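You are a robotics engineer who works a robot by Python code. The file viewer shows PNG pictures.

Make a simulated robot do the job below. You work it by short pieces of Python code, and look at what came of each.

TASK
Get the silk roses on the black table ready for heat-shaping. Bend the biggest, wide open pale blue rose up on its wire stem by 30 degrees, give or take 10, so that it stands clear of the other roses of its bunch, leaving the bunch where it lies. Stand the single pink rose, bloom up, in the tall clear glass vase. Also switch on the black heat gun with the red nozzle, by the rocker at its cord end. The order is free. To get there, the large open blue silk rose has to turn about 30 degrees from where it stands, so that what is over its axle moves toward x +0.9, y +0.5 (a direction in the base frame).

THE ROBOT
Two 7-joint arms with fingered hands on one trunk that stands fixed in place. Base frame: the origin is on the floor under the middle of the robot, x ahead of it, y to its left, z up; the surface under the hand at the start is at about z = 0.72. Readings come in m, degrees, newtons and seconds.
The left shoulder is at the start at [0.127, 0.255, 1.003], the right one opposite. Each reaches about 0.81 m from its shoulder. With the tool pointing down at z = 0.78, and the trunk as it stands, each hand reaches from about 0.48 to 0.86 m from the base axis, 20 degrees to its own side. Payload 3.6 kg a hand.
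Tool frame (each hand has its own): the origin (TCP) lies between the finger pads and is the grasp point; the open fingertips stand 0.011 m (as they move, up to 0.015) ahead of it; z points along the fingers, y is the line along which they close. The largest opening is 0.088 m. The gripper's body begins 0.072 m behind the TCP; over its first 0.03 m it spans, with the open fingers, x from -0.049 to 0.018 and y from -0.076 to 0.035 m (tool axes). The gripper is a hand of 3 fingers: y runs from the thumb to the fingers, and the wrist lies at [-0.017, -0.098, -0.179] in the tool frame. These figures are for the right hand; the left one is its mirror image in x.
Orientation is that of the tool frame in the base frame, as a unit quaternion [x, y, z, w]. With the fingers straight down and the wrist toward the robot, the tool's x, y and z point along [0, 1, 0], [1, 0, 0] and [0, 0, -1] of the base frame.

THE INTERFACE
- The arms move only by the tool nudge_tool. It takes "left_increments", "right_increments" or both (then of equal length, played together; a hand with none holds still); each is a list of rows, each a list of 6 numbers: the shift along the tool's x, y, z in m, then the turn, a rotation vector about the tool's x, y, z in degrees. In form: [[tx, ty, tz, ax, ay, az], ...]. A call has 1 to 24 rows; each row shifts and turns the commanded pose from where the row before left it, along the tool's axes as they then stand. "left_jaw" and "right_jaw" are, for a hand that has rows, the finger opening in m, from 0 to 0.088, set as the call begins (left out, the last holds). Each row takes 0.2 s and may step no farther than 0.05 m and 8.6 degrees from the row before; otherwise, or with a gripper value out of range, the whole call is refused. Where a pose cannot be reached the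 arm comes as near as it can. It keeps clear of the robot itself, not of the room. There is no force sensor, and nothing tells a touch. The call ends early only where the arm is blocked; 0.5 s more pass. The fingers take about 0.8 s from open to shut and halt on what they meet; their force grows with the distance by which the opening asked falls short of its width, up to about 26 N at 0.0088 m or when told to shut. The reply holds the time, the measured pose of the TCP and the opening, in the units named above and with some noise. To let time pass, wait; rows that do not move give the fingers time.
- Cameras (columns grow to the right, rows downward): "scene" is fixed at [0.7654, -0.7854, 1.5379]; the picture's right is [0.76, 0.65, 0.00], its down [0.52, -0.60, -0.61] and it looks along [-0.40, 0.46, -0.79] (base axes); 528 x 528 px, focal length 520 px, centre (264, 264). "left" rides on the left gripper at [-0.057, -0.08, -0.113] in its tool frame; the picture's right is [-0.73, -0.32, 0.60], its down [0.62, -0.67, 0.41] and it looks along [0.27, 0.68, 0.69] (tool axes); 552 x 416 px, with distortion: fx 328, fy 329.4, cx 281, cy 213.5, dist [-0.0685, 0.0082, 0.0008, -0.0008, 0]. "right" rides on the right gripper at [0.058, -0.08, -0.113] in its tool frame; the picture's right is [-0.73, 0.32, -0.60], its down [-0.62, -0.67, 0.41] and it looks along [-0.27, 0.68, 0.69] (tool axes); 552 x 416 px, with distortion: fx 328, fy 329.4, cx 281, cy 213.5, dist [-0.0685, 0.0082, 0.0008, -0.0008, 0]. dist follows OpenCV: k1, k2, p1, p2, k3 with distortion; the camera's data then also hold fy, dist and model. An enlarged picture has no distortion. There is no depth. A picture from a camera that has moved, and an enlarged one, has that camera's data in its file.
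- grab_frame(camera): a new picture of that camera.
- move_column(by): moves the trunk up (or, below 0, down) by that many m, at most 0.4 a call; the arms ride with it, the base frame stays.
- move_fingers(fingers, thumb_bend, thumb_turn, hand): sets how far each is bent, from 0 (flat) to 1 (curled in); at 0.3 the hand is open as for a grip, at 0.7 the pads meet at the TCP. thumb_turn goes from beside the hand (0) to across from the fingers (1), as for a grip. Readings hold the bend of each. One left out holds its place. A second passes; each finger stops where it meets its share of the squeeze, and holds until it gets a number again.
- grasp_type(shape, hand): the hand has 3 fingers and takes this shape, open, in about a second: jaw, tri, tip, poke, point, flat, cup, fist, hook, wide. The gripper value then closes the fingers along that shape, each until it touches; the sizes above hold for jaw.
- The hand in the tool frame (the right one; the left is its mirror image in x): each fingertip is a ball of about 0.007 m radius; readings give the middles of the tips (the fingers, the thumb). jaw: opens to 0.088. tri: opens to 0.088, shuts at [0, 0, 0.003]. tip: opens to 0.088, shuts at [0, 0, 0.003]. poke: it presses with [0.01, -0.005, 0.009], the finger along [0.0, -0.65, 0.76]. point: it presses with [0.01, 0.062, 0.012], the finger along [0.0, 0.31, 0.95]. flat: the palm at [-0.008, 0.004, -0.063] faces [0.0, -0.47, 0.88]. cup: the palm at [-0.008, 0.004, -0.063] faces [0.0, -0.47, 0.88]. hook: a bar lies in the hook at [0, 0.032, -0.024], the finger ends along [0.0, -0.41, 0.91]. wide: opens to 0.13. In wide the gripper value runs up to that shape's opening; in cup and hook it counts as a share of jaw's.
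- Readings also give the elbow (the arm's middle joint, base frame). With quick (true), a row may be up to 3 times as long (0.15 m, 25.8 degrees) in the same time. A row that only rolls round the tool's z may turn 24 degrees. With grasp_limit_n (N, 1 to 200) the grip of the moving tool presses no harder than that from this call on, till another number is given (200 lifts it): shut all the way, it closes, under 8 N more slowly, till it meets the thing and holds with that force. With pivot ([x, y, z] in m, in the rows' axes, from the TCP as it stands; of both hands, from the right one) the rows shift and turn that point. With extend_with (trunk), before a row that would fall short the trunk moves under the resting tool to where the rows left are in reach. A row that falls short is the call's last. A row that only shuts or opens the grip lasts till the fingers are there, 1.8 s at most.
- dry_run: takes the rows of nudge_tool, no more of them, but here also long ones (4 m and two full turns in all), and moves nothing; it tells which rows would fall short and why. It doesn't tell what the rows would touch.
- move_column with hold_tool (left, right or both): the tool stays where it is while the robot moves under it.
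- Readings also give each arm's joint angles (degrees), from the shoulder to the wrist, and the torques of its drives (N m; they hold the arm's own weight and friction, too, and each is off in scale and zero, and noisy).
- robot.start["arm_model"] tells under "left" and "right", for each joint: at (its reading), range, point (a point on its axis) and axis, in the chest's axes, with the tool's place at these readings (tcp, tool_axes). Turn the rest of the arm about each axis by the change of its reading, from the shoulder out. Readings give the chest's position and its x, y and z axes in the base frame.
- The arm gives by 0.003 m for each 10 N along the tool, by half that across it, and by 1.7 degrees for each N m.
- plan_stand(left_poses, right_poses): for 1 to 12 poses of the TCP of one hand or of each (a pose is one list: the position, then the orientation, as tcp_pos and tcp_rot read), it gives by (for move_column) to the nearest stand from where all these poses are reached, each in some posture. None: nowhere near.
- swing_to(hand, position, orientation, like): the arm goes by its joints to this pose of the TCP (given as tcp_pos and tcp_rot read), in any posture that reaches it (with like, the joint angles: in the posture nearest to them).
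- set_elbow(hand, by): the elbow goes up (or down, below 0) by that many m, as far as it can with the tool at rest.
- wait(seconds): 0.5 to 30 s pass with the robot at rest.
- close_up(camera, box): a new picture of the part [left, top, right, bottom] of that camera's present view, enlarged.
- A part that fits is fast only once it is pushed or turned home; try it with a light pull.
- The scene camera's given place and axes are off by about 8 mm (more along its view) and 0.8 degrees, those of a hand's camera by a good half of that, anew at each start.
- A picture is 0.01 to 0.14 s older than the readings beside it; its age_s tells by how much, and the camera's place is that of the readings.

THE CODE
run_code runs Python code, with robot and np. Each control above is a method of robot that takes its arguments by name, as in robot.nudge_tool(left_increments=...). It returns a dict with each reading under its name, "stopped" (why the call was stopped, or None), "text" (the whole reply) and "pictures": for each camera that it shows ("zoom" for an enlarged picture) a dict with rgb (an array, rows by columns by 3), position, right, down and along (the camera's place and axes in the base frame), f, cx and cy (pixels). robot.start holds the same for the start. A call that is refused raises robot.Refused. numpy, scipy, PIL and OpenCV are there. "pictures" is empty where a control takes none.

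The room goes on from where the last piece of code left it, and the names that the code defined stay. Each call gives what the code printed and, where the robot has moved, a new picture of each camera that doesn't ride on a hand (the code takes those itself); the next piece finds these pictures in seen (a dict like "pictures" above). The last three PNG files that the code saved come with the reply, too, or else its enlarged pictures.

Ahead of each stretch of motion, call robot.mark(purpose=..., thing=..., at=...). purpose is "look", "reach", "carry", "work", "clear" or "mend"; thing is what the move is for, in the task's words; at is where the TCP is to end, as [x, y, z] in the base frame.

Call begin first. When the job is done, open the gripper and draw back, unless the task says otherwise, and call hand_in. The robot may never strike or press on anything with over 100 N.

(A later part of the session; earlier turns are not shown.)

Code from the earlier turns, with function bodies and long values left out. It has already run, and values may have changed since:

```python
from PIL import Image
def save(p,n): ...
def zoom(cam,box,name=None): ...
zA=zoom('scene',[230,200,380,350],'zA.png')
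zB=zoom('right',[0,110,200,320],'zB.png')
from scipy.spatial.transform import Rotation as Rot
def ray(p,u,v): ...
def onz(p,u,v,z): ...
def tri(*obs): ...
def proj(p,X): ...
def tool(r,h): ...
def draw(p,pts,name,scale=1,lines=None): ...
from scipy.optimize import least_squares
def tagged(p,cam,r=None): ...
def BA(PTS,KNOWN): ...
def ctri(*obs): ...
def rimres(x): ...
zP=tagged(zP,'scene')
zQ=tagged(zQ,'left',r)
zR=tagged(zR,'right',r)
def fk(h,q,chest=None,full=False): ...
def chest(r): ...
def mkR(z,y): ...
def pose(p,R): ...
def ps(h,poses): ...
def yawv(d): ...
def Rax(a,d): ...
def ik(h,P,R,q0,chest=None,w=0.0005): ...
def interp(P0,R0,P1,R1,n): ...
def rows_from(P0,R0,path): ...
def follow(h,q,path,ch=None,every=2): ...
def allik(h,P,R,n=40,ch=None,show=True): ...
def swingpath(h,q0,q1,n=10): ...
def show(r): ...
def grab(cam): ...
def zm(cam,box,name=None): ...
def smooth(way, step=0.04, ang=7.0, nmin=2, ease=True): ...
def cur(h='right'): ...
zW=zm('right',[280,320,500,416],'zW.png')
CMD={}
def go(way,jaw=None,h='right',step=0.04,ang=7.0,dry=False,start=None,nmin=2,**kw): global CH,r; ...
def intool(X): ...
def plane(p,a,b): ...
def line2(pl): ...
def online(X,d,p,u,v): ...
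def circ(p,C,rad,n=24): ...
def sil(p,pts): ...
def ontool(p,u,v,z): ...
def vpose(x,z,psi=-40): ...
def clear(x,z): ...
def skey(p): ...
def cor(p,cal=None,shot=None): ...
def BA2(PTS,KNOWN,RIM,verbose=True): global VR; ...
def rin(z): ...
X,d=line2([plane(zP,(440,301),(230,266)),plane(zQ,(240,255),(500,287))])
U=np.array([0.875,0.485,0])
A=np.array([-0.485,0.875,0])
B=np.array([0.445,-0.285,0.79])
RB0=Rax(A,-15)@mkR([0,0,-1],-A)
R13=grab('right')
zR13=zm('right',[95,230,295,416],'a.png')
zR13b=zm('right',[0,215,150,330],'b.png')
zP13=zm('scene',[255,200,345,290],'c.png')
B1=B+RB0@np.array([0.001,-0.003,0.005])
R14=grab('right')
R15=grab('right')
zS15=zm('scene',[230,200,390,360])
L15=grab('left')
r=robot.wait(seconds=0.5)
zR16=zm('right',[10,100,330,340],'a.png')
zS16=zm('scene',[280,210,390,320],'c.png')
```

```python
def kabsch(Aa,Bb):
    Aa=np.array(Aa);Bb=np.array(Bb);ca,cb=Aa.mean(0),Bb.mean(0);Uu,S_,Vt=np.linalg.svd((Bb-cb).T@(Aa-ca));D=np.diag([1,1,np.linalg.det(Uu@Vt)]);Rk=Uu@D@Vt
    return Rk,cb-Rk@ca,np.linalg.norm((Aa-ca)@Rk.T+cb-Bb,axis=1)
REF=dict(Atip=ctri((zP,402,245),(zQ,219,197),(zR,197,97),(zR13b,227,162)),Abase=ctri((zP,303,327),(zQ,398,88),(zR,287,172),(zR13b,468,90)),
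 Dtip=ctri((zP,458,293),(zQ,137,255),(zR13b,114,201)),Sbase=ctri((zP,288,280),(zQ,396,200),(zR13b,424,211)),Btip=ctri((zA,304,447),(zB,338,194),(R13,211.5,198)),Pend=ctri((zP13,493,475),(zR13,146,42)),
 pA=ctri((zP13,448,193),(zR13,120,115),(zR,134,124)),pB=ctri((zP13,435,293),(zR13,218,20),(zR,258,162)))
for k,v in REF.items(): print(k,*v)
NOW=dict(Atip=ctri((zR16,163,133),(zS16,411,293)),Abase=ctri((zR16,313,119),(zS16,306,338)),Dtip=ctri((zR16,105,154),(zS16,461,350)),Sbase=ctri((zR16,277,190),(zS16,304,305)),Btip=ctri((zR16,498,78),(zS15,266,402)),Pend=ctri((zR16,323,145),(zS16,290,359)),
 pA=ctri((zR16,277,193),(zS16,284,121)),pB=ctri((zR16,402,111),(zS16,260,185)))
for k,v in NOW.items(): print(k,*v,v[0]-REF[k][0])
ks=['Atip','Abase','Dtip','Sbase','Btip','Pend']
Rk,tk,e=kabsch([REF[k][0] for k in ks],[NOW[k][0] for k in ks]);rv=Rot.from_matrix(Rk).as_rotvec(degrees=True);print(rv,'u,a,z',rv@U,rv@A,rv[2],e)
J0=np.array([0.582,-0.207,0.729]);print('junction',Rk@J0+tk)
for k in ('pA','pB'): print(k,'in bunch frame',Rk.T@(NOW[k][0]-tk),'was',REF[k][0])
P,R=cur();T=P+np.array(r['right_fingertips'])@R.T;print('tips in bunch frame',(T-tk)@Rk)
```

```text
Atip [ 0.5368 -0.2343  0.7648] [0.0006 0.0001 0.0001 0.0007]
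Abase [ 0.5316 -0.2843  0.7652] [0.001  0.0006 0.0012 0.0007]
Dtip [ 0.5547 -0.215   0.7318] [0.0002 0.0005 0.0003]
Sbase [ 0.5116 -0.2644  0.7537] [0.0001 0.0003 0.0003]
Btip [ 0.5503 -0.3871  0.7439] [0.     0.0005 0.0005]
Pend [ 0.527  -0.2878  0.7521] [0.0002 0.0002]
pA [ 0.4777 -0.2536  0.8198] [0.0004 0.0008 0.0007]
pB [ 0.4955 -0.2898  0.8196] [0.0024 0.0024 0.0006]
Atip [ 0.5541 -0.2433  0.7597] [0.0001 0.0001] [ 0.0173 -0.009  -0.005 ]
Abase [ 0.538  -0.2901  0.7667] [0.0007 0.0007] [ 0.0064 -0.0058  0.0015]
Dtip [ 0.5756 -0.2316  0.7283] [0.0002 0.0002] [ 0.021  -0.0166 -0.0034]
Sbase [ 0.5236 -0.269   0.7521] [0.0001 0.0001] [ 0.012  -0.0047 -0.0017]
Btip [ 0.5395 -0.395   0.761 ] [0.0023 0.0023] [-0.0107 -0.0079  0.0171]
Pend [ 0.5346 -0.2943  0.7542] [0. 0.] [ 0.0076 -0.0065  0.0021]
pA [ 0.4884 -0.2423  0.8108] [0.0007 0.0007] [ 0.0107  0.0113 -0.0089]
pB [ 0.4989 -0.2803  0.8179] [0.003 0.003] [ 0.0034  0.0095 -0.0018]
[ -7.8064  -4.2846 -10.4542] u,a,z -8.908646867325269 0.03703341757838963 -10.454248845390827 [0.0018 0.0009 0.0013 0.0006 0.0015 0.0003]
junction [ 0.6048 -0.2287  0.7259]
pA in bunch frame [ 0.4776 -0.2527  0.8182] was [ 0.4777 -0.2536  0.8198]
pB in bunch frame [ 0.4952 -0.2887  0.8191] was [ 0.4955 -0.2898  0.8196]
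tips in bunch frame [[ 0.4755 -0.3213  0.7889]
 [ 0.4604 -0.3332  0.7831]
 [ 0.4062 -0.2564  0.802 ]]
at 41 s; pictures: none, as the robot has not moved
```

```python
for n,p in dict(calyx=[0.452,-0.279,0.725],bud=[0.40,-0.31,0.725],second=[0.455,-0.35,0.725],far=[0.45,-0.41,0.725],J=J0,handle=J0+0.1*U).items():
    p=np.array(p);print(n,(Rk@p+tk-p).round(4))
# bud and second rose outline, earlier pictures
Bp=[(14,334),(28,288),(78,252),(128,222),(160,210),(130,354),(143,343),(235,378),(270,440),(125,372),(95,445)]
Wq=[(60,323),(256,372),(100,345),(130,295),(200,330),(320,230),(330,190),(270,302)]
Rq=[(447,248),(365,260),(295,412),(402,215),(437,152),(385,8),(425,85)]
for a in Bp:
    for pic,lst in ((zW,Wq),(zR13,Rq)):
        for b in lst:
            Xx,e=ctri((zP13,*a),(pic,*b))
            if e[0]<0.0015 and 0.73<Xx[2]<0.81: print(a,b,Xx,e[0].round(4))
TIPS=np.array([[0.4781,-0.2539,0.8201],[0.4955,-0.2898,0.8196],[0.4671,-0.3292,0.8019],[0.4465,-0.3392,0.7898],[0.4213,-0.319,0.7846],[0.3996,-0.298,0.7771],[0.3952,-0.2567,0.7846],[0.4011,-0.2486,0.7879],[0.4278,-0.2311,0.8025],[0.4487,-0.2362,0.8013]])
c=TIPS.mean(0);n=np.linalg.svd(TIPS-c)[2][-1];n*=np.sign(n[2]);print(c,n,np.degrees(np.arccos(n[2])),(TIPS-c)@n)
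for yaw in (-45,-30,-15,0):
    Rg=mkR(-n,yawv(yaw));print(yaw,((TIPS-c)@Rg).round(3).tolist())
```

```text
calyx [ 0.0122  0.0024 -0.0051]
bud [ 0.0074  0.0123 -0.0056]
second [-0.0011  0.0037  0.0043]
far [-0.0121  0.0061  0.0115]
J [ 0.0228 -0.0217 -0.0031]
handle [ 0.0301 -0.0383 -0.0018]
(160, 210) (200, 330) [ 0.3965 -0.2935  0.7859] 0.0012
(130, 354) (270, 302) [ 0.4241 -0.3388  0.7788] 0.0011
(130, 354) (402, 215) [ 0.4153 -0.3301  0.763 ] 0.0005
(130, 354) (437, 152) [ 0.4255 -0.3442  0.7865] 0.0012
(143, 343) (270, 302) [ 0.4242 -0.335   0.7812] 0.0005
(143, 343) (365, 260) [ 0.41   -0.3149  0.7483] 0.0005
(125, 372) (270, 302) [ 0.4257 -0.3431  0.7752] 0.0011
(125, 372) (402, 215) [ 0.4157 -0.3329  0.7567] 0.0005
(125, 372) (437, 152) [ 0.4261 -0.3473  0.781 ] 0.0012
(95, 445) (200, 330) [ 0.4157 -0.3482  0.7333] 0.001
(95, 445) (437, 152) [ 0.4272 -0.3611  0.7574] 0.0
[ 0.4381 -0.2802  0.7969] [-0.3759 -0.1427  0.9156] 23.709138045390635 [ 0.0024  0.0005  0.0006 -0.0013  0.0006 -0.0012  0.0015  0.0011  0.002  -0.0063]
-45 [[0.052, 0.01, -0.002], [0.04, 0.048, -0.001], [-0.011, 0.056, -0.001], [-0.036, 0.048, 0.001], [-0.041, 0.016, -0.001], [-0.044, -0.015, 0.001], [-0.017, -0.047, -0.001], [-0.007, -0.049, -0.001], [0.028, -0.042, -0.002], [0.037, -0.025, 0.006]]
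-30 [[0.048, 0.023, -0.002], [0.027, 0.057, -0.001], [-0.025, 0.051, -0.001], [-0.047, 0.038, 0.001], [-0.044, 0.005, -0.001], [-0.039, -0.026, 0.001], [-0.005, -0.05, -0.001], [0.005, -0.049, -0.001], [0.037, -0.034, -0.002], [0.042, -0.015, 0.006]]
-15 [[0.04, 0.035, -0.002], [0.011, 0.061, -0.001], [-0.037, 0.043, -0.001], [-0.055, 0.024, 0.001], [-0.044, -0.006, -0.001], [-0.031, -0.035, 0.001], [0.008, -0.05, -0.001], [0.018, -0.046, -0.001], [0.045, -0.023, -0.002], [0.045, -0.003, 0.006]]
0 [[0.03, 0.044, -0.002], [-0.006, 0.062, -0.001], [-0.048, 0.032, -0.001], [-0.059, 0.009, 0.001], [-0.04, -0.018, -0.001], [-0.021, -0.042, 0.001], [0.021, -0.046, -0.001], [0.03, -0.039, -0.001], [0.049, -0.01, -0.002], [0.044, 0.009, 0.006]]
at 41 s; pictures: none, as the robot has not moved
```

```python
cB,nB=c.copy(),n.copy()
robot.mark(purpose='mend',thing='biggest wide open pale blue rose',at=[0.452,-0.279,0.783])
P,R=cur()
Pc,Rc=CMD['right']
rows=[[0,0,0,0,0,0]]*2+rows_from(Pc,Rc,[(Pc+[0,0,0.005],Rc),(Pc+[0,0,0.012],Rc),(Pc+[0,0,0.022],Rax([0,0,1],3)@Rc),(Pc+[0,0,0.028],Rax([0,0,1],8)@Rc)])
r=robot.nudge_tool(right_increments=rows,right_jaw=0.13,grasp_limit_n=200);show(r);print(r['right_fingertips'])
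zR17=zm('right',[0,130,320,370],'a.png')
zS17=zm('scene',[280,210,390,320],'c.png')
zS17b=zm('scene',[230,200,390,360],'b.png')
```

```text
time_s 43.7
stopped None
right_tcp_pos [0.445, -0.2811, 0.8137]
right_tcp_rot [0.94, 0.314, 0.123, -0.042]
right_width 0.1299
right_bend [0.15, 0.0, 1.0]
right_joint angles [2.9, 15.5, -13.7, 118.9, -15.9, -87.0, 73.4]
right_elbow [0.0722, -0.3306, 0.9038]
left_tcp_pos [0.406, -0.0762, 1.2393]
chest position [0.0398, -0.001, 1.2075]
[[0.0097, 0.0718, -0.0107], [-0.0092, 0.0722, -0.0107], [0.0006, -0.0709, -0.0126]]
at 44 s; pictures: scene, a.png, c.png, b.png
```

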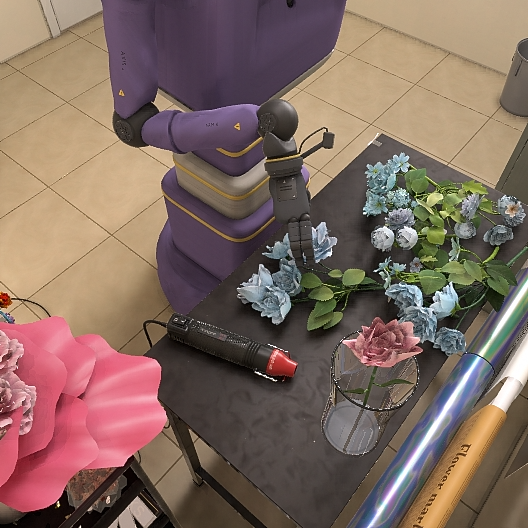

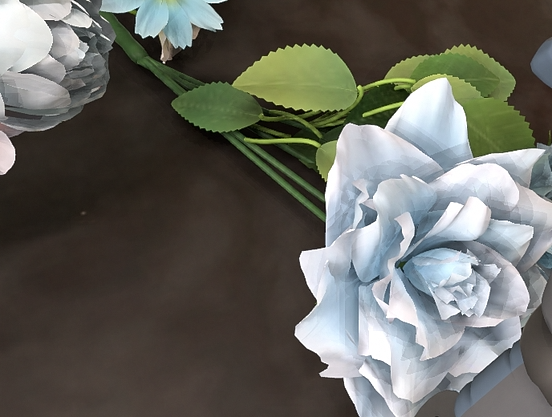

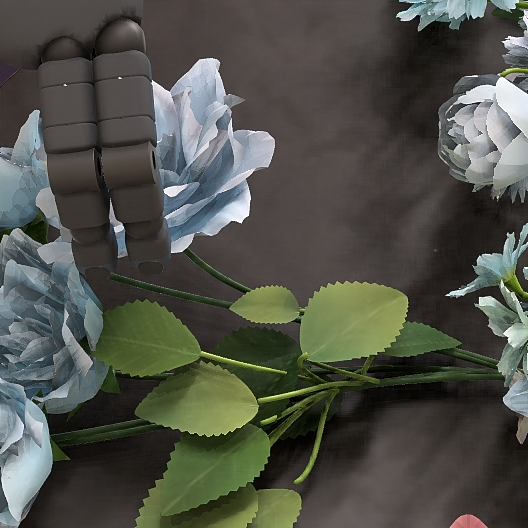

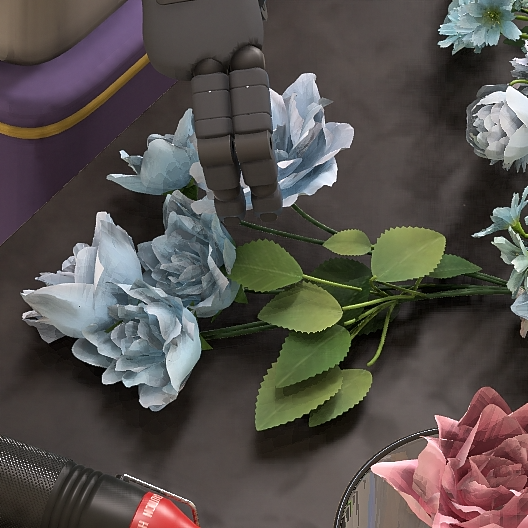

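```python
NOW=dict(Atip=ctri((zR17,233,84),(zS17,406,294)),Abase=ctri((zR17,357,92),(zS17,303,358)),Dtip=ctri((zR17,171,104),(zS17,462,344)),Sbase=ctri((zR17,320,145),(zS17,300,312)),Btip=ctri((zR17,515,79),(zS17b,258,431)),Pend=ctri((zR17,364,116),(zS17,286,373)),
 pA=ctri((zR17,347,126),(zS17,271,136)),pB=ctri((zR17,445,79),(zS17,248,216)),pC=ctri((zR17,296,333),(zS17,212,59)),pD=ctri((zR17,300,254),(zS17,245,100)))
REF['pC']=ctri((zP13,355,108),(zR13,121,348));REF['pD']=ctri((zP13,401,152),(zR13,106,266))
for k,v in NOW.items(): print(k,*v,v[0]-REF[k][0])
ks=list(NOW)
Rk,tk,e=kabsch([REF[k][0] for k in ks],[NOW[k][0] for k in ks]);rv=Rot.from_matrix(Rk).as_rotvec(degrees=True);print(rv,'u,a,z',rv@U,rv@A,rv[2],e)
print('junction',Rk@J0+tk,'centre',Rk@cB+tk)
Rg=mkR(-nB,yawv(-32));Pg=cB+Rg@np.array([0,0.002,0.017])
Rg2=Rk@Rg;Pg2=Rk@Pg+tk;print(Pg2,Rg2)
print('open tips',(Pg2+np.array(r['right_fingertips'])@Rg2.T-tk)@Rk)
def bent(P_,R_,ang,H=J0): Q=Rax(A,ang);return H+Q@(P_-H),Q@R_
P,R=cur()
way=[(Pg2-0.018*Rg2[:,2],interp(P,R,P,Rg2,10)[8][1]),(Pg2,Rg2)]
pp=smooth([(P,R)]+way,step=0.012,ang=6)
for Pi,Ri in pp:
    T=(Pi+np.array(r['right_fingertips'])@Ri.T-tk)@Rk;print(T.round(3).tolist(),'rim',((T-cB)@Rg).round(3).tolist())
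arc=[bent(Pg,Rg,a) for a in (0,8,16,24,32,38)]
print(robot.dry_run(right_increments=rows_from(P,R,pp+arc))['text'])
q=follow('right',r['right_joint angles'],pp+arc)
```

```text
Atip [ 0.5547 -0.2488  0.7656] [0.0002 0.0002] [ 0.0179 -0.0144  0.0008]
Abase [ 0.5412 -0.2961  0.7633] [0.0007 0.0007] [ 0.0097 -0.0118 -0.0019]
Dtip [ 0.5753 -0.2315  0.7321] [0.0003 0.0003] [ 0.0207 -0.0165  0.0004]
Sbase [ 0.5253 -0.2739  0.7544] [0.0003 0.0003] [ 0.0137 -0.0096  0.0007]
Btip [ 0.5437 -0.4013  0.7431] [0.0003 0.0003] [-0.0066 -0.0143 -0.0008]
Pend [ 0.5363 -0.2991  0.7519] [0.0001 0.0001] [ 0.0093 -0.0113 -0.0002]
pA [ 0.4918 -0.2576  0.819 ] [0.0004 0.0004] [ 0.0141 -0.004  -0.0007]
pB [ 0.5043 -0.2954  0.8188] [0.003 0.003] [ 0.0088 -0.0056 -0.0009]
pC [ 0.4465 -0.2283  0.8028] [0.0013 0.0013] [0.0187 0.0028 0.0003]
pD [ 0.4669 -0.2365  0.8013] [0.0002 0.0002] [ 0.0182 -0.0003  0.    ]
[ 0.4202 -0.3859 -9.0763] u,a,z 0.18048429409461814 -0.5414361600768881 -9.076322123978663 [0.001  0.0017 0.0002 0.0011 0.0005 0.0001 0.001  0.0014 0.0009 0.0005]
junction [ 0.6035 -0.2279  0.7297] centre [ 0.4494 -0.2779  0.7962]
[ 0.4575 -0.2778  0.7811] [[ 0.6178  0.6768  0.4004]
 [ 0.7093 -0.6994  0.0878]
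 [ 0.3395  0.2298 -0.9121]]
open tips [[ 0.5029 -0.3145  0.8113]
 [ 0.4937 -0.3298  0.8052]
 [ 0.3863 -0.239   0.7773]]
[[0.492, -0.327, 0.828], [0.48, -0.34, 0.823], [0.38, -0.237, 0.821]] rim [[0.0, 0.076, -0.015], [-0.019, 0.074, -0.017], [0.013, -0.065, -0.037]]
[[0.494, -0.322, 0.828], [0.484, -0.337, 0.822], [0.379, -0.239, 0.808]] rim [[0.005, 0.075, -0.013], [-0.014, 0.074, -0.014], [0.007, -0.067, -0.026]]
[[0.497, -0.318, 0.825], [0.487, -0.333, 0.819], [0.38, -0.241, 0.794]] rim [[0.009, 0.074, -0.009], [-0.01, 0.074, -0.009], [0.002, -0.069, -0.013]]
[[0.501, -0.315, 0.815], [0.492, -0.331, 0.809], [0.385, -0.239, 0.782]] rim [[0.009, 0.074, 0.002], [-0.01, 0.074, 0.002], [0.001, -0.069, -0.001]]
[[0.503, -0.314, 0.811], [0.494, -0.33, 0.805], [0.386, -0.239, 0.777]] rim [[0.01, 0.074, 0.006], [-0.009, 0.074, 0.006], [0.001, -0.069, 0.004]]
every row is in reach
right fingertips at the last pose, as now bent (base frame): [[0.571, -0.277, 0.869], [0.56, -0.293, 0.874], [0.447, -0.205, 0.883]]
0 [  2.  16. -14. 118. -17. -82.  74.] 0.0 0.0 elbow [ 0.06 -0.33  0.9 ] wrist [ 0.33 -0.24  0.97]
2 [ -3.  19. -17. 116. -26. -67.  79.] 0.0 0.0 elbow [ 0.04 -0.35  0.91] wrist [ 0.31 -0.24  0.93]
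4 [ -3.  18. -18. 112. -28. -63.  82.] 0.0 0.0 elbow [ 0.04 -0.34  0.91] wrist [ 0.31 -0.24  0.92]
6 [  1.  25. -21. 117. -15. -72.  70.] 0.0 0.0 elbow [ 0.06 -0.38  0.92] wrist [ 0.32 -0.25  0.95]
8 [ 18.  20. -25. 113. -11. -96.  56.] 0.0 0.0 elbow [ 0.15 -0.35  0.92] wrist [ 0.38 -0.21  1.01]
10 [  32.   15.  -29.  100.  -11. -110.   48.] 0.0 0.0 elbow [ 0.22 -0.32  0.95] wrist [ 0.45 -0.18  1.05]
at 44 s; pictures: scene
```

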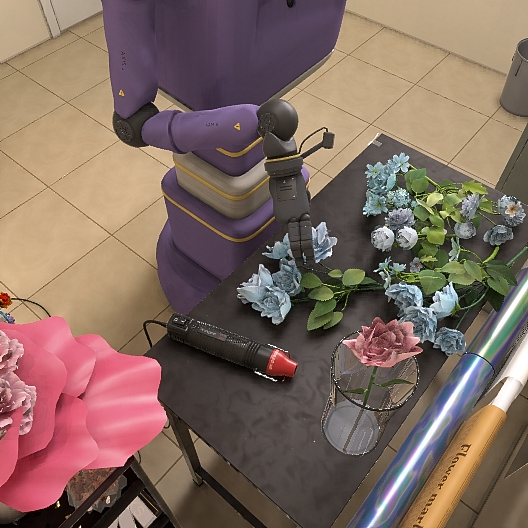

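```python
robot.mark(purpose='reach',thing='biggest wide open pale blue rose',at=[float(x) for x in Pg2])
go(way,step=0.012,ang=6)
r=robot.nudge_tool(right_increments=[[0,0,0,0,0,0]]*5,right_jaw=0.090,grasp_limit_n=9);show(r);print(r['right_fingertips'],r['right_joint torques'])
R18=grab('right');draw(cor(R18),None,'a.png',2)
zS18=zm('scene',[280,210,390,320],'c.png')
zS18b=zm('scene',[230,200,390,360],'b.png')
```

```text
rows 5 t 45.1 stopped None pos [ 0.4576 -0.2785  0.7803] err [ 0.0001 -0.0007 -0.0008] ang 0.11 w 0.1299 q [-3.1, 18.5, -18.4, 112.0, -28.5, -63.6, 82.2] elbow [0.0432, -0.343, 0.908]
time_s 47.6
stopped None
right_tcp_pos [0.4584, -0.2777, 0.7825]
right_tcp_rot [0.899, 0.385, 0.208, 0.039]
right_width 0.0893
right_bend [0.32, 0.38, 0.97]
right_joint angles [-3.1, 18.5, -18.4, 112.2, -28.6, -63.7, 82.2]
right_elbow [0.0408, -0.3451, 0.908]
left_tcp_pos [0.4062, -0.0761, 1.2392]
chest position [0.0398, 0.0007, 1.208]
[[0.0094, 0.0495, 0.0038], [-0.0102, 0.0485, 0.0039], [0.0002, -0.0555, -0.0007]] [3.67, 1.43, 0.47, 4.3, 0.08, 0.2, -0.02]
at 48 s; pictures: scene, a.png, c.png, b.png
```

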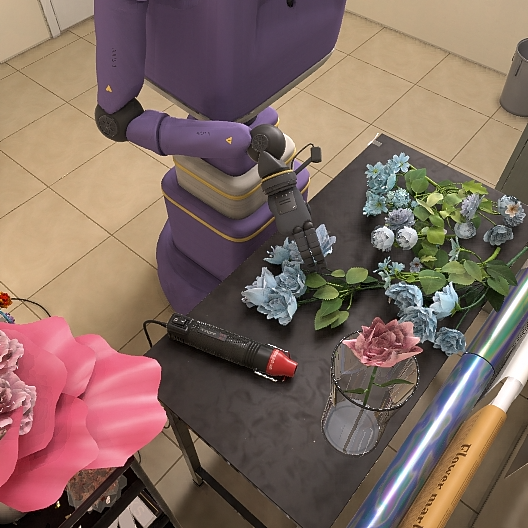

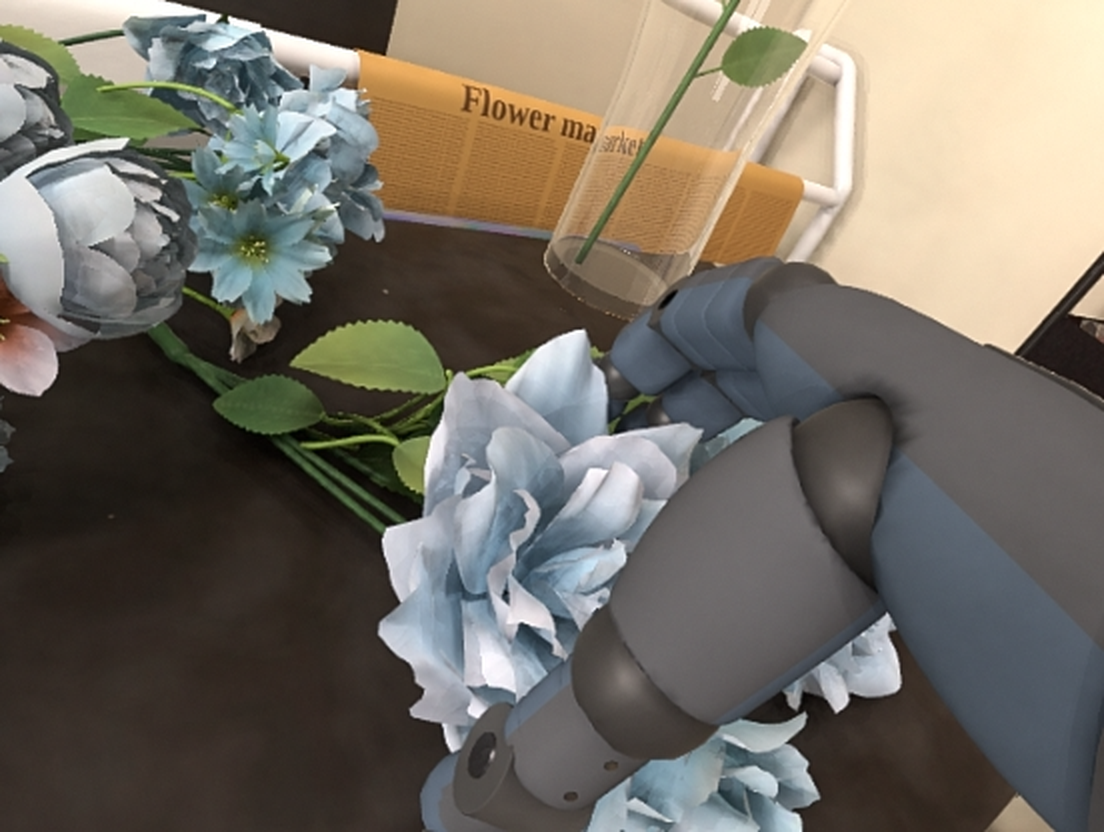

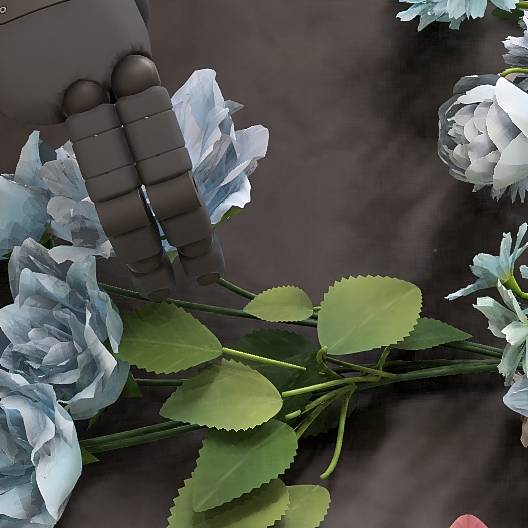

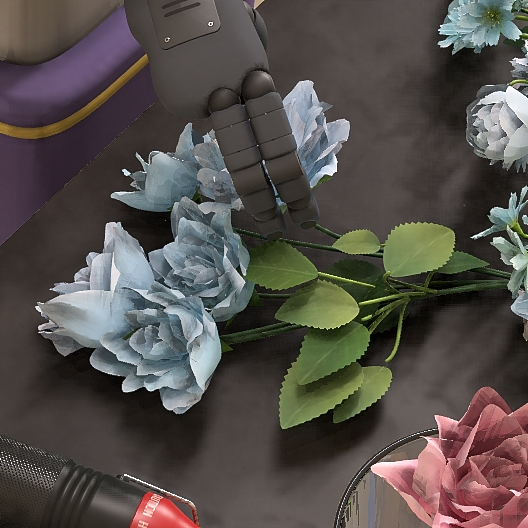

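```python
zR18=zm('right',[60,140,340,390],'a.png')
zS18c=zm('scene',[265,215,345,295],'b.png')
```

```text
at 48 s; pictures: a.png, b.png
```

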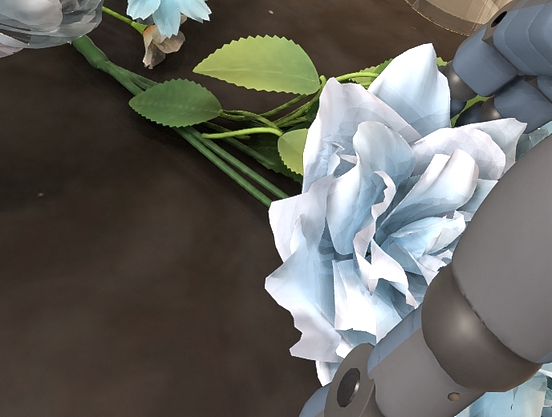

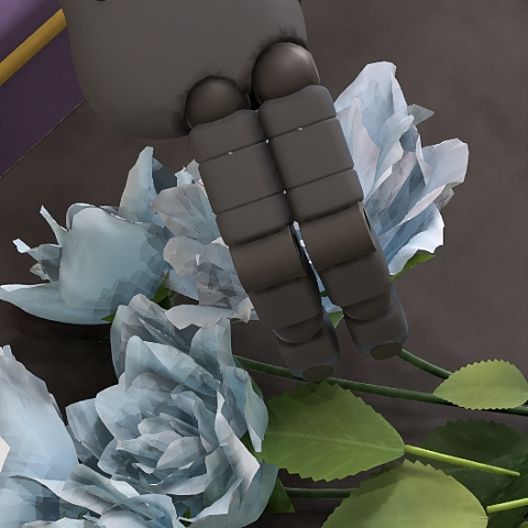

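```python
NOW=dict(Atip=ctri((zR18,193,70),(zS18,421,289)),Abase=ctri((zR18,320,86),(zS18,322,350)),Dtip=ctri((zR18,128,103),(zS18,473,336)),Sbase=ctri((zR18,281,133),(zS18,313,309)),
 pA=ctri((zR18,331,77),(zS18c,465,142)),pB=ctri((zR18,431,44),(zS18c,441,243)),pC=ctri((zR18,266,284),(zS18c,388,63)),pD=ctri((zR18,271,203),(zS18c,434,113)),pE=ctri((zR18,527,123),(zS18c,250,320)))
for k,v in NOW.items(): print(k,*v,v[0]-REF[k][0] if k in REF else '')
def fitpose(obs,x0=None,planar=False):
    # obs: (refpoint, picture,u,v)
    def f(x):
        Rr=Rot.from_rotvec(x[:3]).as_matrix();return np.concatenate([(proj(cor(p),Rr@(X_-J0)+J0+x[3:])[0]-[u,v])/p['f']*np.linalg.norm(X_-p['position'])*1000 for X_,p,u,v in obs])
    s=least_squares(f,np.zeros(6) if x0 is None else x0,loss='soft_l1');Rr=Rot.from_rotvec(s.x[:3]).as_matrix()
    return Rr,J0+s.x[3:]-Rr@J0,s.fun.round(1)
g=lambda k:REF[k][0]
Rk,tk,e=fitpose([(g('Atip'),zR18,193,70),(g('Atip'),zS18,421,289),(g('Abase'),zR18,320,86),(g('Abase'),zS18,322,350),(g('Dtip'),zR18,128,103),(g('Dtip'),zS18,473,336),(g('Sbase'),zR18,281,133),(g('Sbase'),zS18,313,309),(g('Btip'),zS18b,282,428),(g('Pend'),zS18,305,369)])
rv=Rot.from_matrix(Rk).as_rotvec(degrees=True);print('bunch u,a,z',rv@U,rv@A,rv[2],e,Rk@J0+tk)
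REF['pE']=(np.array([0.4671,-0.3292,0.8019]),0)
ks=['pA','pB','pC','pD']
Rr,tr,e=kabsch([g(k) for k in ks],[Rk.T@(NOW[k][0]-tk) for k in ks]);rv=Rot.from_matrix(Rr).as_rotvec(degrees=True);print('rose rel u,a,z',rv@U,rv@A,rv[2],e)
for k in ks+['pE']: 
    a_=g(k)-J0;b_=Rk.T@(NOW[k][0]-tk)-J0;print(k,np.array([a_@U,a_@A,a_[2]]),np.array([b_@U,b_@A,b_[2]]))
H=np.linalg.lstsq(np.stack([(np.eye(3)-Rr)@U,(np.eye(3)-Rr)@[0,0,1]],1),tr-(np.eye(3)-Rr)@J0,rcond=None)[0];print('hinge rel J0 (u,z)',H,J0+H[0]*U+[0,0,H[1]])
```

```text
Atip [ 0.5567 -0.2423  0.7631] [0.0006 0.0006] [ 0.0199 -0.0079 -0.0017]
Abase [ 0.5441 -0.2898  0.7639] [0.0005 0.0005] [ 0.0125 -0.0056 -0.0013]
Dtip [ 0.576  -0.2254  0.731 ] [0.0004 0.0004] [ 0.0213 -0.0104 -0.0008]
Sbase [ 0.5279 -0.2696  0.754 ] [0. 0.] [ 0.0164 -0.0052  0.0003]
pA [ 0.4861 -0.2532  0.8153] [0.0003 0.0003] [ 0.0084  0.0004 -0.0044]
pB [ 0.5003 -0.2904  0.8189] [0.0036 0.0036] [ 0.0048 -0.0006 -0.0008]
pC [ 0.4446 -0.2271  0.7941] [0.0004 0.0004] [ 0.0169  0.0039 -0.0084]
pD [ 0.4651 -0.2346  0.7945] [0.0002 0.0002] [ 0.0165  0.0016 -0.0068]
pE [ 0.4738 -0.3292  0.8025] [0.0011 0.0011] 
bunch u,a,z -2.6380688166845667 0.04112066549741944 -5.96837330856301 [-1.1 -0.4 -0.9 -1.   0.3 -2.6  0.5  0.2 -0.4 -0.1 -0.3  0.8 -0.5  0.5 -0.   0.1 -0.4  0.4 -0.6  0.2] [ 0.6044 -0.2205  0.728 ]
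rose rel u,a,z -1.8337481405030571 -5.025975832003852 -1.2370860247081898 [0.0022 0.0017 0.0019 0.0018]
pA [-0.1138  0.0098  0.0908] [-0.1216  0.0122  0.0882]
pB [-0.1158 -0.0305  0.0906] [-0.123  -0.0278  0.0899]
pC [-0.1466  0.0537  0.0735] [-0.1496  0.0533  0.0689]
pD [-0.1308  0.0391  0.0723] [-0.1336  0.0384  0.0685]
pE [-0.1598 -0.0512  0.0729] [-0.1627 -0.0523  0.0724]
hinge rel J0 (u,z) [-0.1063  0.0225] [ 0.489  -0.2586  0.7515]
at 48 s; pictures: none, as the robot has not moved
```

```python
P,R=cur();T=P+np.array(r['right_fingertips'])@R.T
Tb=(T-tk)@Rk;Tr=(Tb-tr)@Rr
print('tips in rim frame',(Tr-cB)@Rg)
print('rim pts in tool',((((TIPS@Rr.T+tr)@Rk.T+tk)-P)@R).round(3))
# stem curve from the first pictures, assumed in the vertical plane found
def onplane(p,u,v,X_,nrm): o,d_=ray(cor(p),u,v);return o+d_*((X_-o)@nrm)/(d_@nrm)
nrm=np.cross(d,[0,0,1]) if False else np.array([-0.53,0.848,0])
S0=np.array([0.4872,-0.2628,0.7392])
stem0=np.array([onplane(zP13,u,v,S0,nrm) for u,v in [(432,383),(400,374),(375,362),(352,347)]]);print(stem0)
bud0=np.array([onz(cor(zP13),u,v,0.736) for u,v in [(412,402),(330,395),(240,380)]])
zz=zm('scene',[300,245,360,305])
full=np.vstack([J0,[0.5516,-0.2225,0.7321],[0.5342,-0.2334,0.734],stem0])
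draw(cor(zz),None,'a.png',2,lines=[full@Rk.T+tk,bud0@Rk.T+tk])
zz2=zm('right',[70,160,240,290])
draw(cor(zz2),None,'b.png',2,lines=[full@Rk.T+tk])
```

```text
tips in rim frame [[ 0.008   0.0548  0.0199]
 [-0.0115  0.0527  0.0189]
 [ 0.0056 -0.0497  0.0056]]
rim pts in tool [[ 0.047  0.012 -0.017]
 [ 0.029  0.047 -0.017]
 [-0.023  0.047 -0.015]
 [-0.046  0.036 -0.011]
 [-0.046  0.003 -0.01 ]
 [-0.044 -0.028 -0.005]
 [-0.012 -0.056 -0.007]
 [-0.002 -0.056 -0.007]
 [ 0.031 -0.044 -0.011]
 [ 0.038 -0.025 -0.005]]
[[ 0.4873 -0.2627  0.7396]
 [ 0.4783 -0.2683  0.7425]
 [ 0.4712 -0.2728  0.7475]
 [ 0.4645 -0.277   0.7541]]
at 48 s; pictures: a.png, b.png
```

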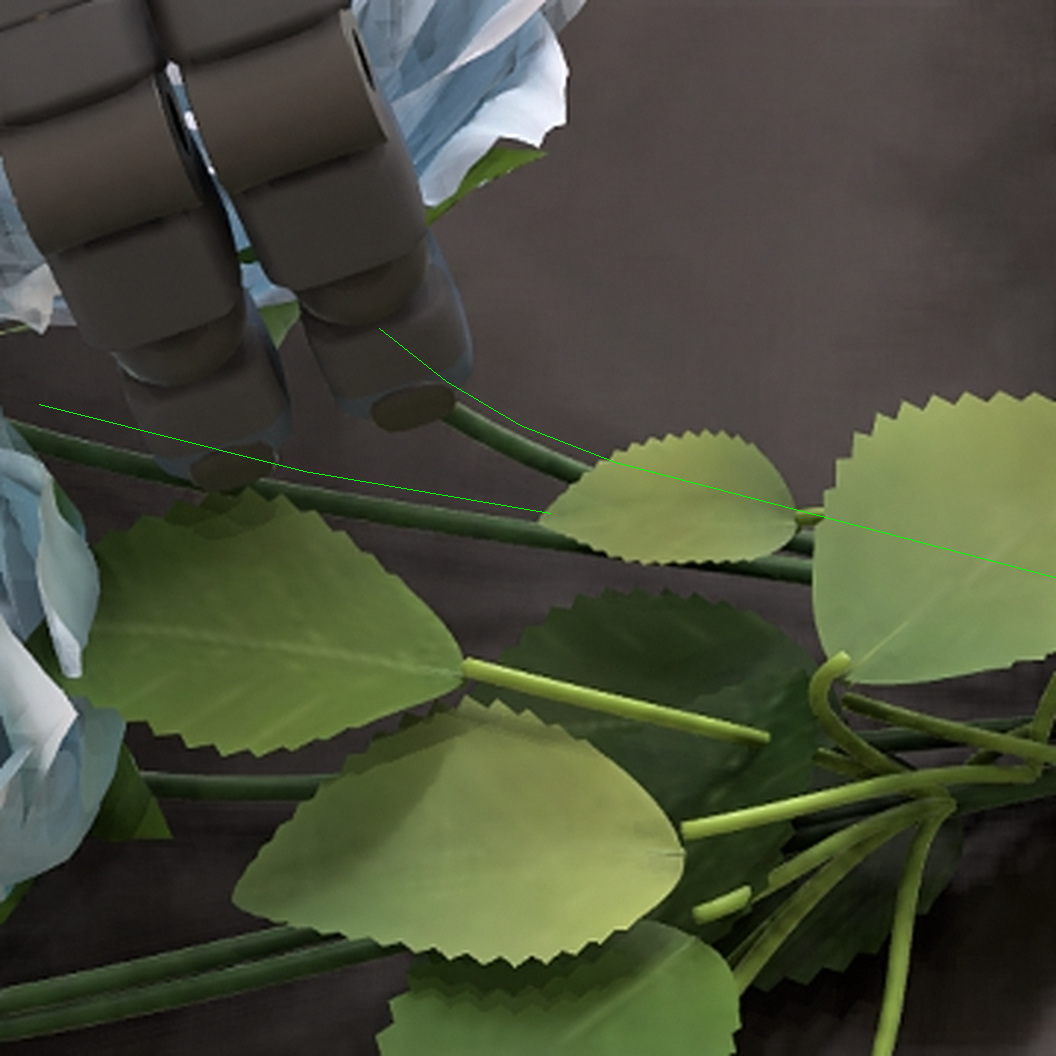

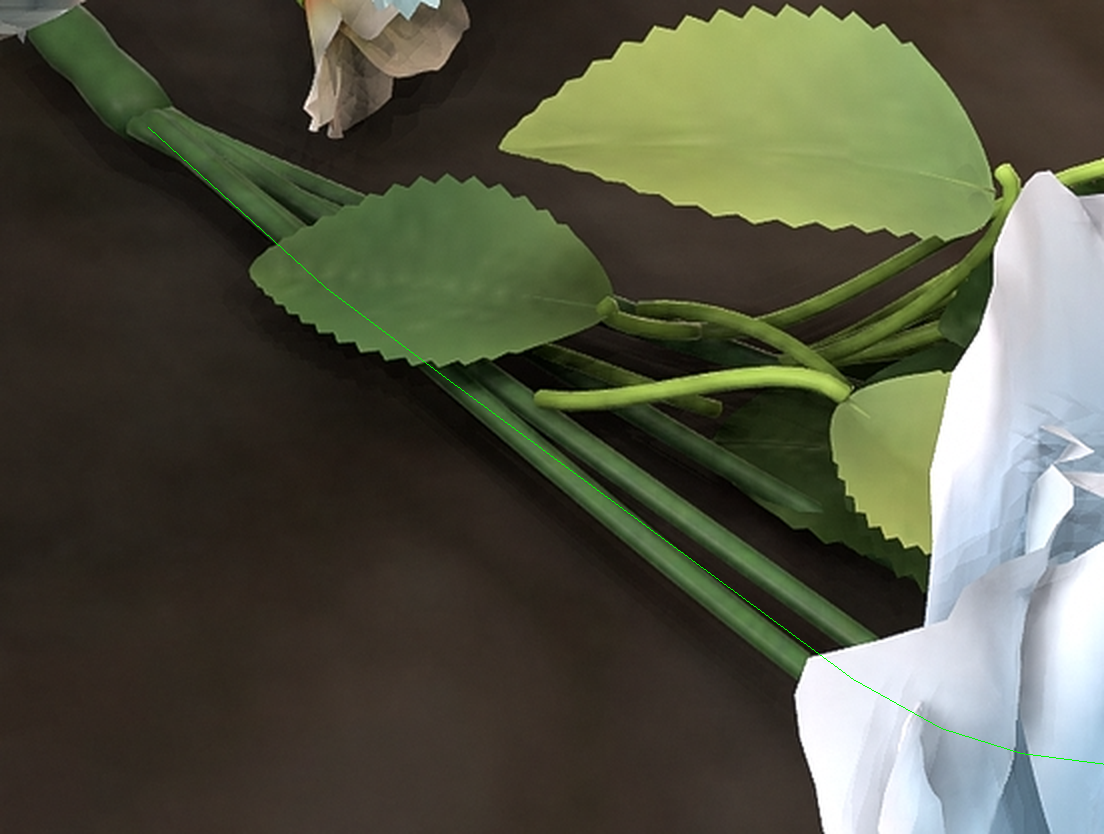

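```python
zN_=zm('scene',[255,200,345,290])
a_=np.asarray(zP13['rgb']).astype(np.uint8);b_=np.asarray(zN_['rgb']).astype(np.uint8)
Image.fromarray(np.hstack([a_,b_])).resize((2112,1056),Image.LANCZOS).save('a.png')
```

```text
at 48 s; pictures: none, as the robot has not moved
```

View /workdir/runs/start0/a.png

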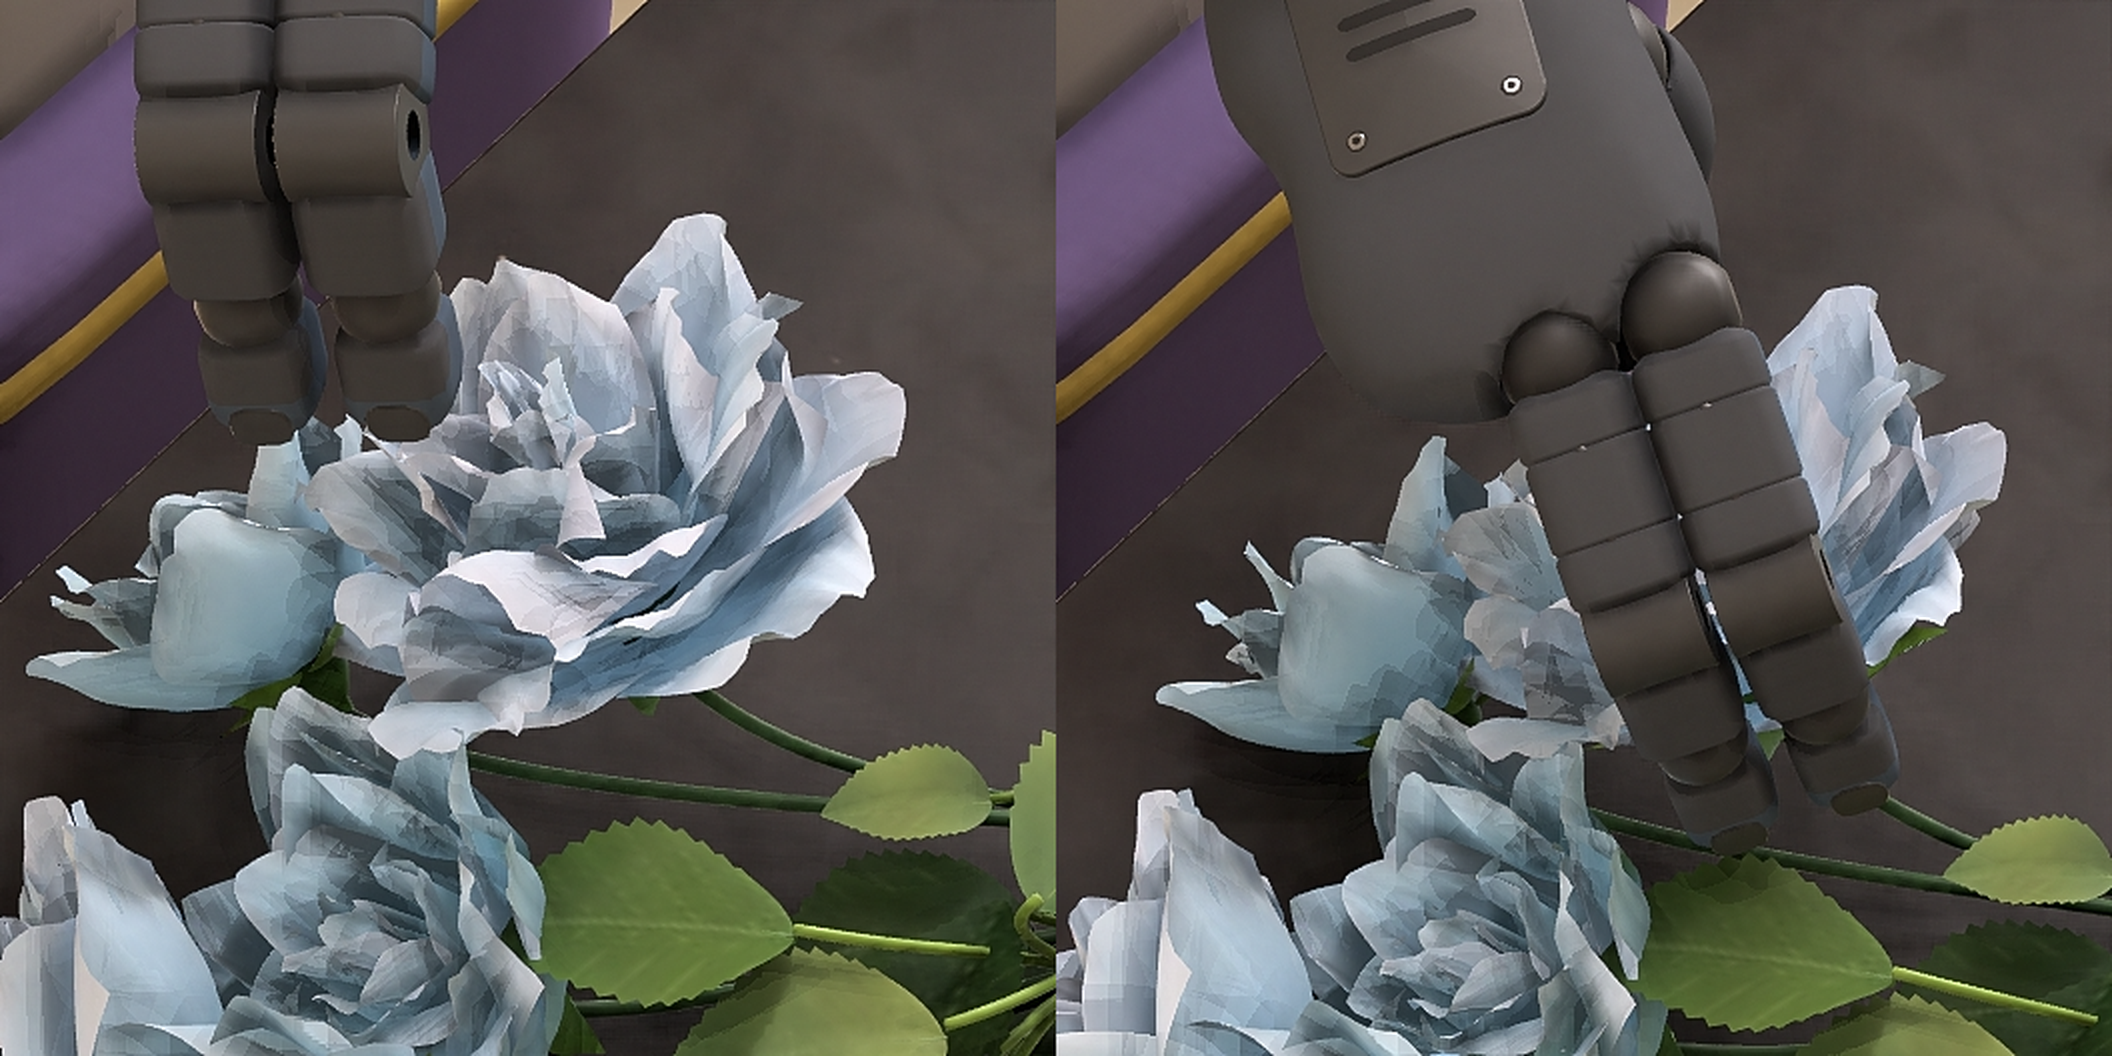

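```python
def rp(p,u,v,z): return onz(cor(p),u,v,z)
BUN=dict(Atip=g('Atip'),Abase=g('Abase'),Dtip=g('Dtip'),Sbase=g('Sbase'),Btip=g('Btip'),Pend=g('Pend'),
 bud=rp(zP13,13.5,334,0.7594),sec=rp(zP13,145,344,0.7643),Cbase=rp(zP13,396.5,466,0.7754),Stip=rp(zP13,411,405,0.756),bud2=rp(zP13,28,286,0.745),far=rp(zP13,30,399,0.76),J=ctri((zR13b,33,128),(zR,213,50))[0])
BUN['J']=rp(zR13b,33,128,0.73)
ROS=dict(pA=g('pA'),pB=g('pB'),pC=g('pC'),pD=g('pD'),pL=np.array([0.3996,-0.298,0.7771]),pM=np.array([0.4213,-0.319,0.7846]),pN=np.array([0.4465,-0.3392,0.7898]),pE=np.array([0.4671,-0.3292,0.8019]))
obs18=[('Atip',zR18,193,70),('Atip',zS18,421,289),('Abase',zR18,320,86),('Abase',zS18,322,350),('Dtip',zR18,128,103),('Dtip',zS18,473,336),('Sbase',zR18,281,133),('Sbase',zS18,313,309),('Btip',zS18b,282,428),('Pend',zS18,305,369),
('bud',zN_,50.5,347.5),('sec',zN_,180,350),('Cbase',zN_,418,488.5),('Stip',zN_,444.5,436),('bud2',zN_,71,302),('far',zN_,50,395),('J',zz2,75,63),
('pA',zR18,331,77),('pA',zN_,473,217),('pB',zR18,431,44),('pB',zN_,451.5,306),('pC',zR18,266,284),('pC',zN_,406,144),('pD',zR18,271,203),('pD',zN_,444,188.5),('pL',zN_,195,268),('pM',zN_,205,312),('pN',zN_,216,378),('pE',zR18,527,123)]
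def model(x,H,k):
    X_=BUN[k] if k in BUN else H+Rax(A,x[6]+1e-9)@(ROS[k]-H)
    return Rot.from_rotvec(x[:3]).as_matrix()@(X_-J0)+J0+x[3:6]
def fitall(sets,H0=None,fixH=False):
    def Hof(y): return J0+y[0]*U+np.array([0,0,y[1]])
    def f(x):
        y=H0 if fixH else x[:2];out=[]
        for i,obs in enumerate(sets):
            xi=x[2+7*i:9+7*i]
            for k,p,u,v in obs:
                X_=model(xi,Hof(y),k);out+=list((proj(cor(p),X_)[0]-[u,v])/p['f']*np.linalg.norm(X_-p['position'])*1000)
        return np.array(out)
    x0=np.concatenate([H0 if H0 is not None else [-0.1,0.02]]+[[0,0,0,0,0,0,1.]]*len(sets))
    s=least_squares(f,x0,loss='soft_l1',x_scale=[.01,.01]+[.05]*3*0+([.05]*3+[.01]*3+[3])*len(sets));x=s.x
    print('hinge',x[:2],Hof(x[:2]),'cost',round(s.cost,1))
    for i in range(len(sets)):
        xi=x[2+7*i:9+7*i];rv=np.degrees(xi[:3]);print(' set',i,'bunch rot u,a,z',round(rv@U,1),round(rv@A,1),round(rv[2],1),'J shift',xi[3:6],'hinge angle',round(xi[6],1))
    return x,s.fun
x,e=fitall([obs18]);print([(o[0],tuple(q)) for o,q in zip(obs18,e.reshape(-1,2).round(1).tolist())])
for H0 in ([0,0],[-0.05,0.005],[-0.08,0.008],[-0.11,0.011],[-0.135,0.025],[-0.15,0.035]): fitall([obs18],np.array(H0),True)
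```

```text
hinge [-0.1323  0.0367] [ 0.4663 -0.2711  0.7657] cost 34.6
 set 0 bunch rot u,a,z -4.4 -0.7 -5.3 J shift [ 0.0225 -0.0137 -0.0004] hinge angle -3.1
[('Atip', (-1.0, 0.0)), ('Atip', (-1.3, -1.2)), ('Abase', (0.5, -3.2)), ('Abase', (0.5, -0.2)), ('Dtip', (0.2, -0.3)), ('Dtip', (-0.5, 1.1)), ('Sbase', (-0.1, 0.7)), ('Sbase', (-0.3, 0.7)), ('Btip', (0.9, -0.1)), ('Pend', (-0.5, 0.3)), ('bud', (0.0, -2.6)), ('sec', (-0.1, 2.2)), ('Cbase', (-0.1, -0.4)), ('Stip', (-0.9, 0.2)), ('bud2', (0.4, -0.7)), ('far', (3.1, 2.0)), ('J', (1.0, -0.3)), ('pA', (-1.3, -3.9)), ('pA', (2.6, -0.5)), ('pB', (-4.0, -5.2)), ('pB', (-1.0, 0.9)), ('pC', (0.4, 0.8)), ('pC', (-0.8, -1.0)), ('pD', (-0.5, 0.0)), ('pD', (-0.4, -1.7)), ('pL', (0.3, -1.2)), ('pM', (-1.7, 1.8)), ('pN', (-0.7, 1.6)), ('pE', (-0.6, 1.7))]
hinge [0.     0.1798] [ 0.582  -0.207   0.9088] cost 38.1
 set 0 bunch rot u,a,z -4.2 -1.0 -5.2 J shift [ 0.0221 -0.0134  0.0003] hinge angle -0.7
hinge [-0.05    0.0179] [ 0.5383 -0.2312  0.7469] cost 37.1
 set 0 bunch rot u,a,z -4.2 -0.8 -5.3 J shift [ 0.0222 -0.0135  0.0001] hinge angle -1.1
hinge [-0.08    0.0546] [ 0.512  -0.2458  0.7836] cost 36.2
 set 0 bunch rot u,a,z -4.2 -0.7 -5.3 J shift [ 0.0224 -0.0136 -0.0001] hinge angle -1.5
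hinge [-0.11   -0.0706] [ 0.4857 -0.2603  0.6584] cost 35.3
 set 0 bunch rot u,a,z -4.3 -0.7 -5.3 J shift [ 0.0225 -0.0137 -0.0003] hinge angle -1.9
hinge [-0.135  -0.3153] [ 0.4639 -0.2725  0.4137] cost 34.8
 set 0 bunch rot u,a,z -4.4 -0.8 -5.4 J shift [ 0.0226 -0.0137 -0.0004] hinge angle -2.5
hinge [-0.15    0.0225] [ 0.4507 -0.2797  0.7515] cost 35.0
 set 0 bunch rot u,a,z -4.4 -0.9 -5.4 J shift [ 0.0226 -0.0137 -0.0004] hinge angle -2.7
at 48 s; pictures: none, as the robot has not moved
```

```python
Rk,tk,e=fitpose([(BUN[k],p,u,v) for k,p,u,v in obs18 if k in BUN]);rv=Rot.from_matrix(Rk).as_rotvec(degrees=True);print('bunch',rv@U,rv@A,rv[2],Rk@J0+tk-J0,e)
R2_,t2_,e=fitpose([(ROS[k],p,u,v) for k,p,u,v in obs18 if k in ROS and k!='pB']);rv=Rot.from_matrix(R2_).as_rotvec(degrees=True);print('rose',rv@U,rv@A,rv[2],R2_@cB+t2_-cB,e)
Rr=Rk.T@R2_;tr=Rk.T@(t2_-tk);rv=Rot.from_matrix(Rr).as_rotvec(degrees=True);print('rel',rv@U,rv@A,rv[2],'centre moves',Rr@cB+tr-cB)
zN2=zm('right',[170,150,370,390],'b.png')
a_=np.asarray(zR17['rgb']).astype(np.uint8);b_=np.asarray(zR18['rgb']).astype(np.uint8)
Image.fromarray(np.hstack([a_,b_])).resize((2208,834),Image.LANCZOS).save('a.png')
```

```text
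bunch -3.8185419684533572 -0.8201820955673773 -5.415999665331653 [ 0.0223 -0.0133 -0.0002] [-1.   0.1 -1.4 -1.4  0.4 -2.7  0.4 -0.2 -0.3 -0.2 -0.4  0.7 -0.3  0.9 -0.3  0.4  0.7  0.2 -0.6  0.2  0.  -2.7 -0.1  2.1 -0.3 -0.2 -0.9  0.1  0.5 -1.2  3.1
  2.   0.4 -0.2]
rose -6.3103667324083705 -3.538640622835282 -5.627280968194794 [ 0.0124  0.003  -0.005 ] [-1.5 -3.8  3.  -0.3  0.1  0.6 -0.4  0.4 -0.5 -0.1 -0.  -0.5  0.3 -0.6 -1.8  1.5 -0.9  0.7  0.6  0.2]
rel -2.3624047361927785 -2.8228132860337167 -0.2887302548782439 centre moves [-0.0008 -0.0011 -0.0014]
at 48 s; pictures: b.png
```

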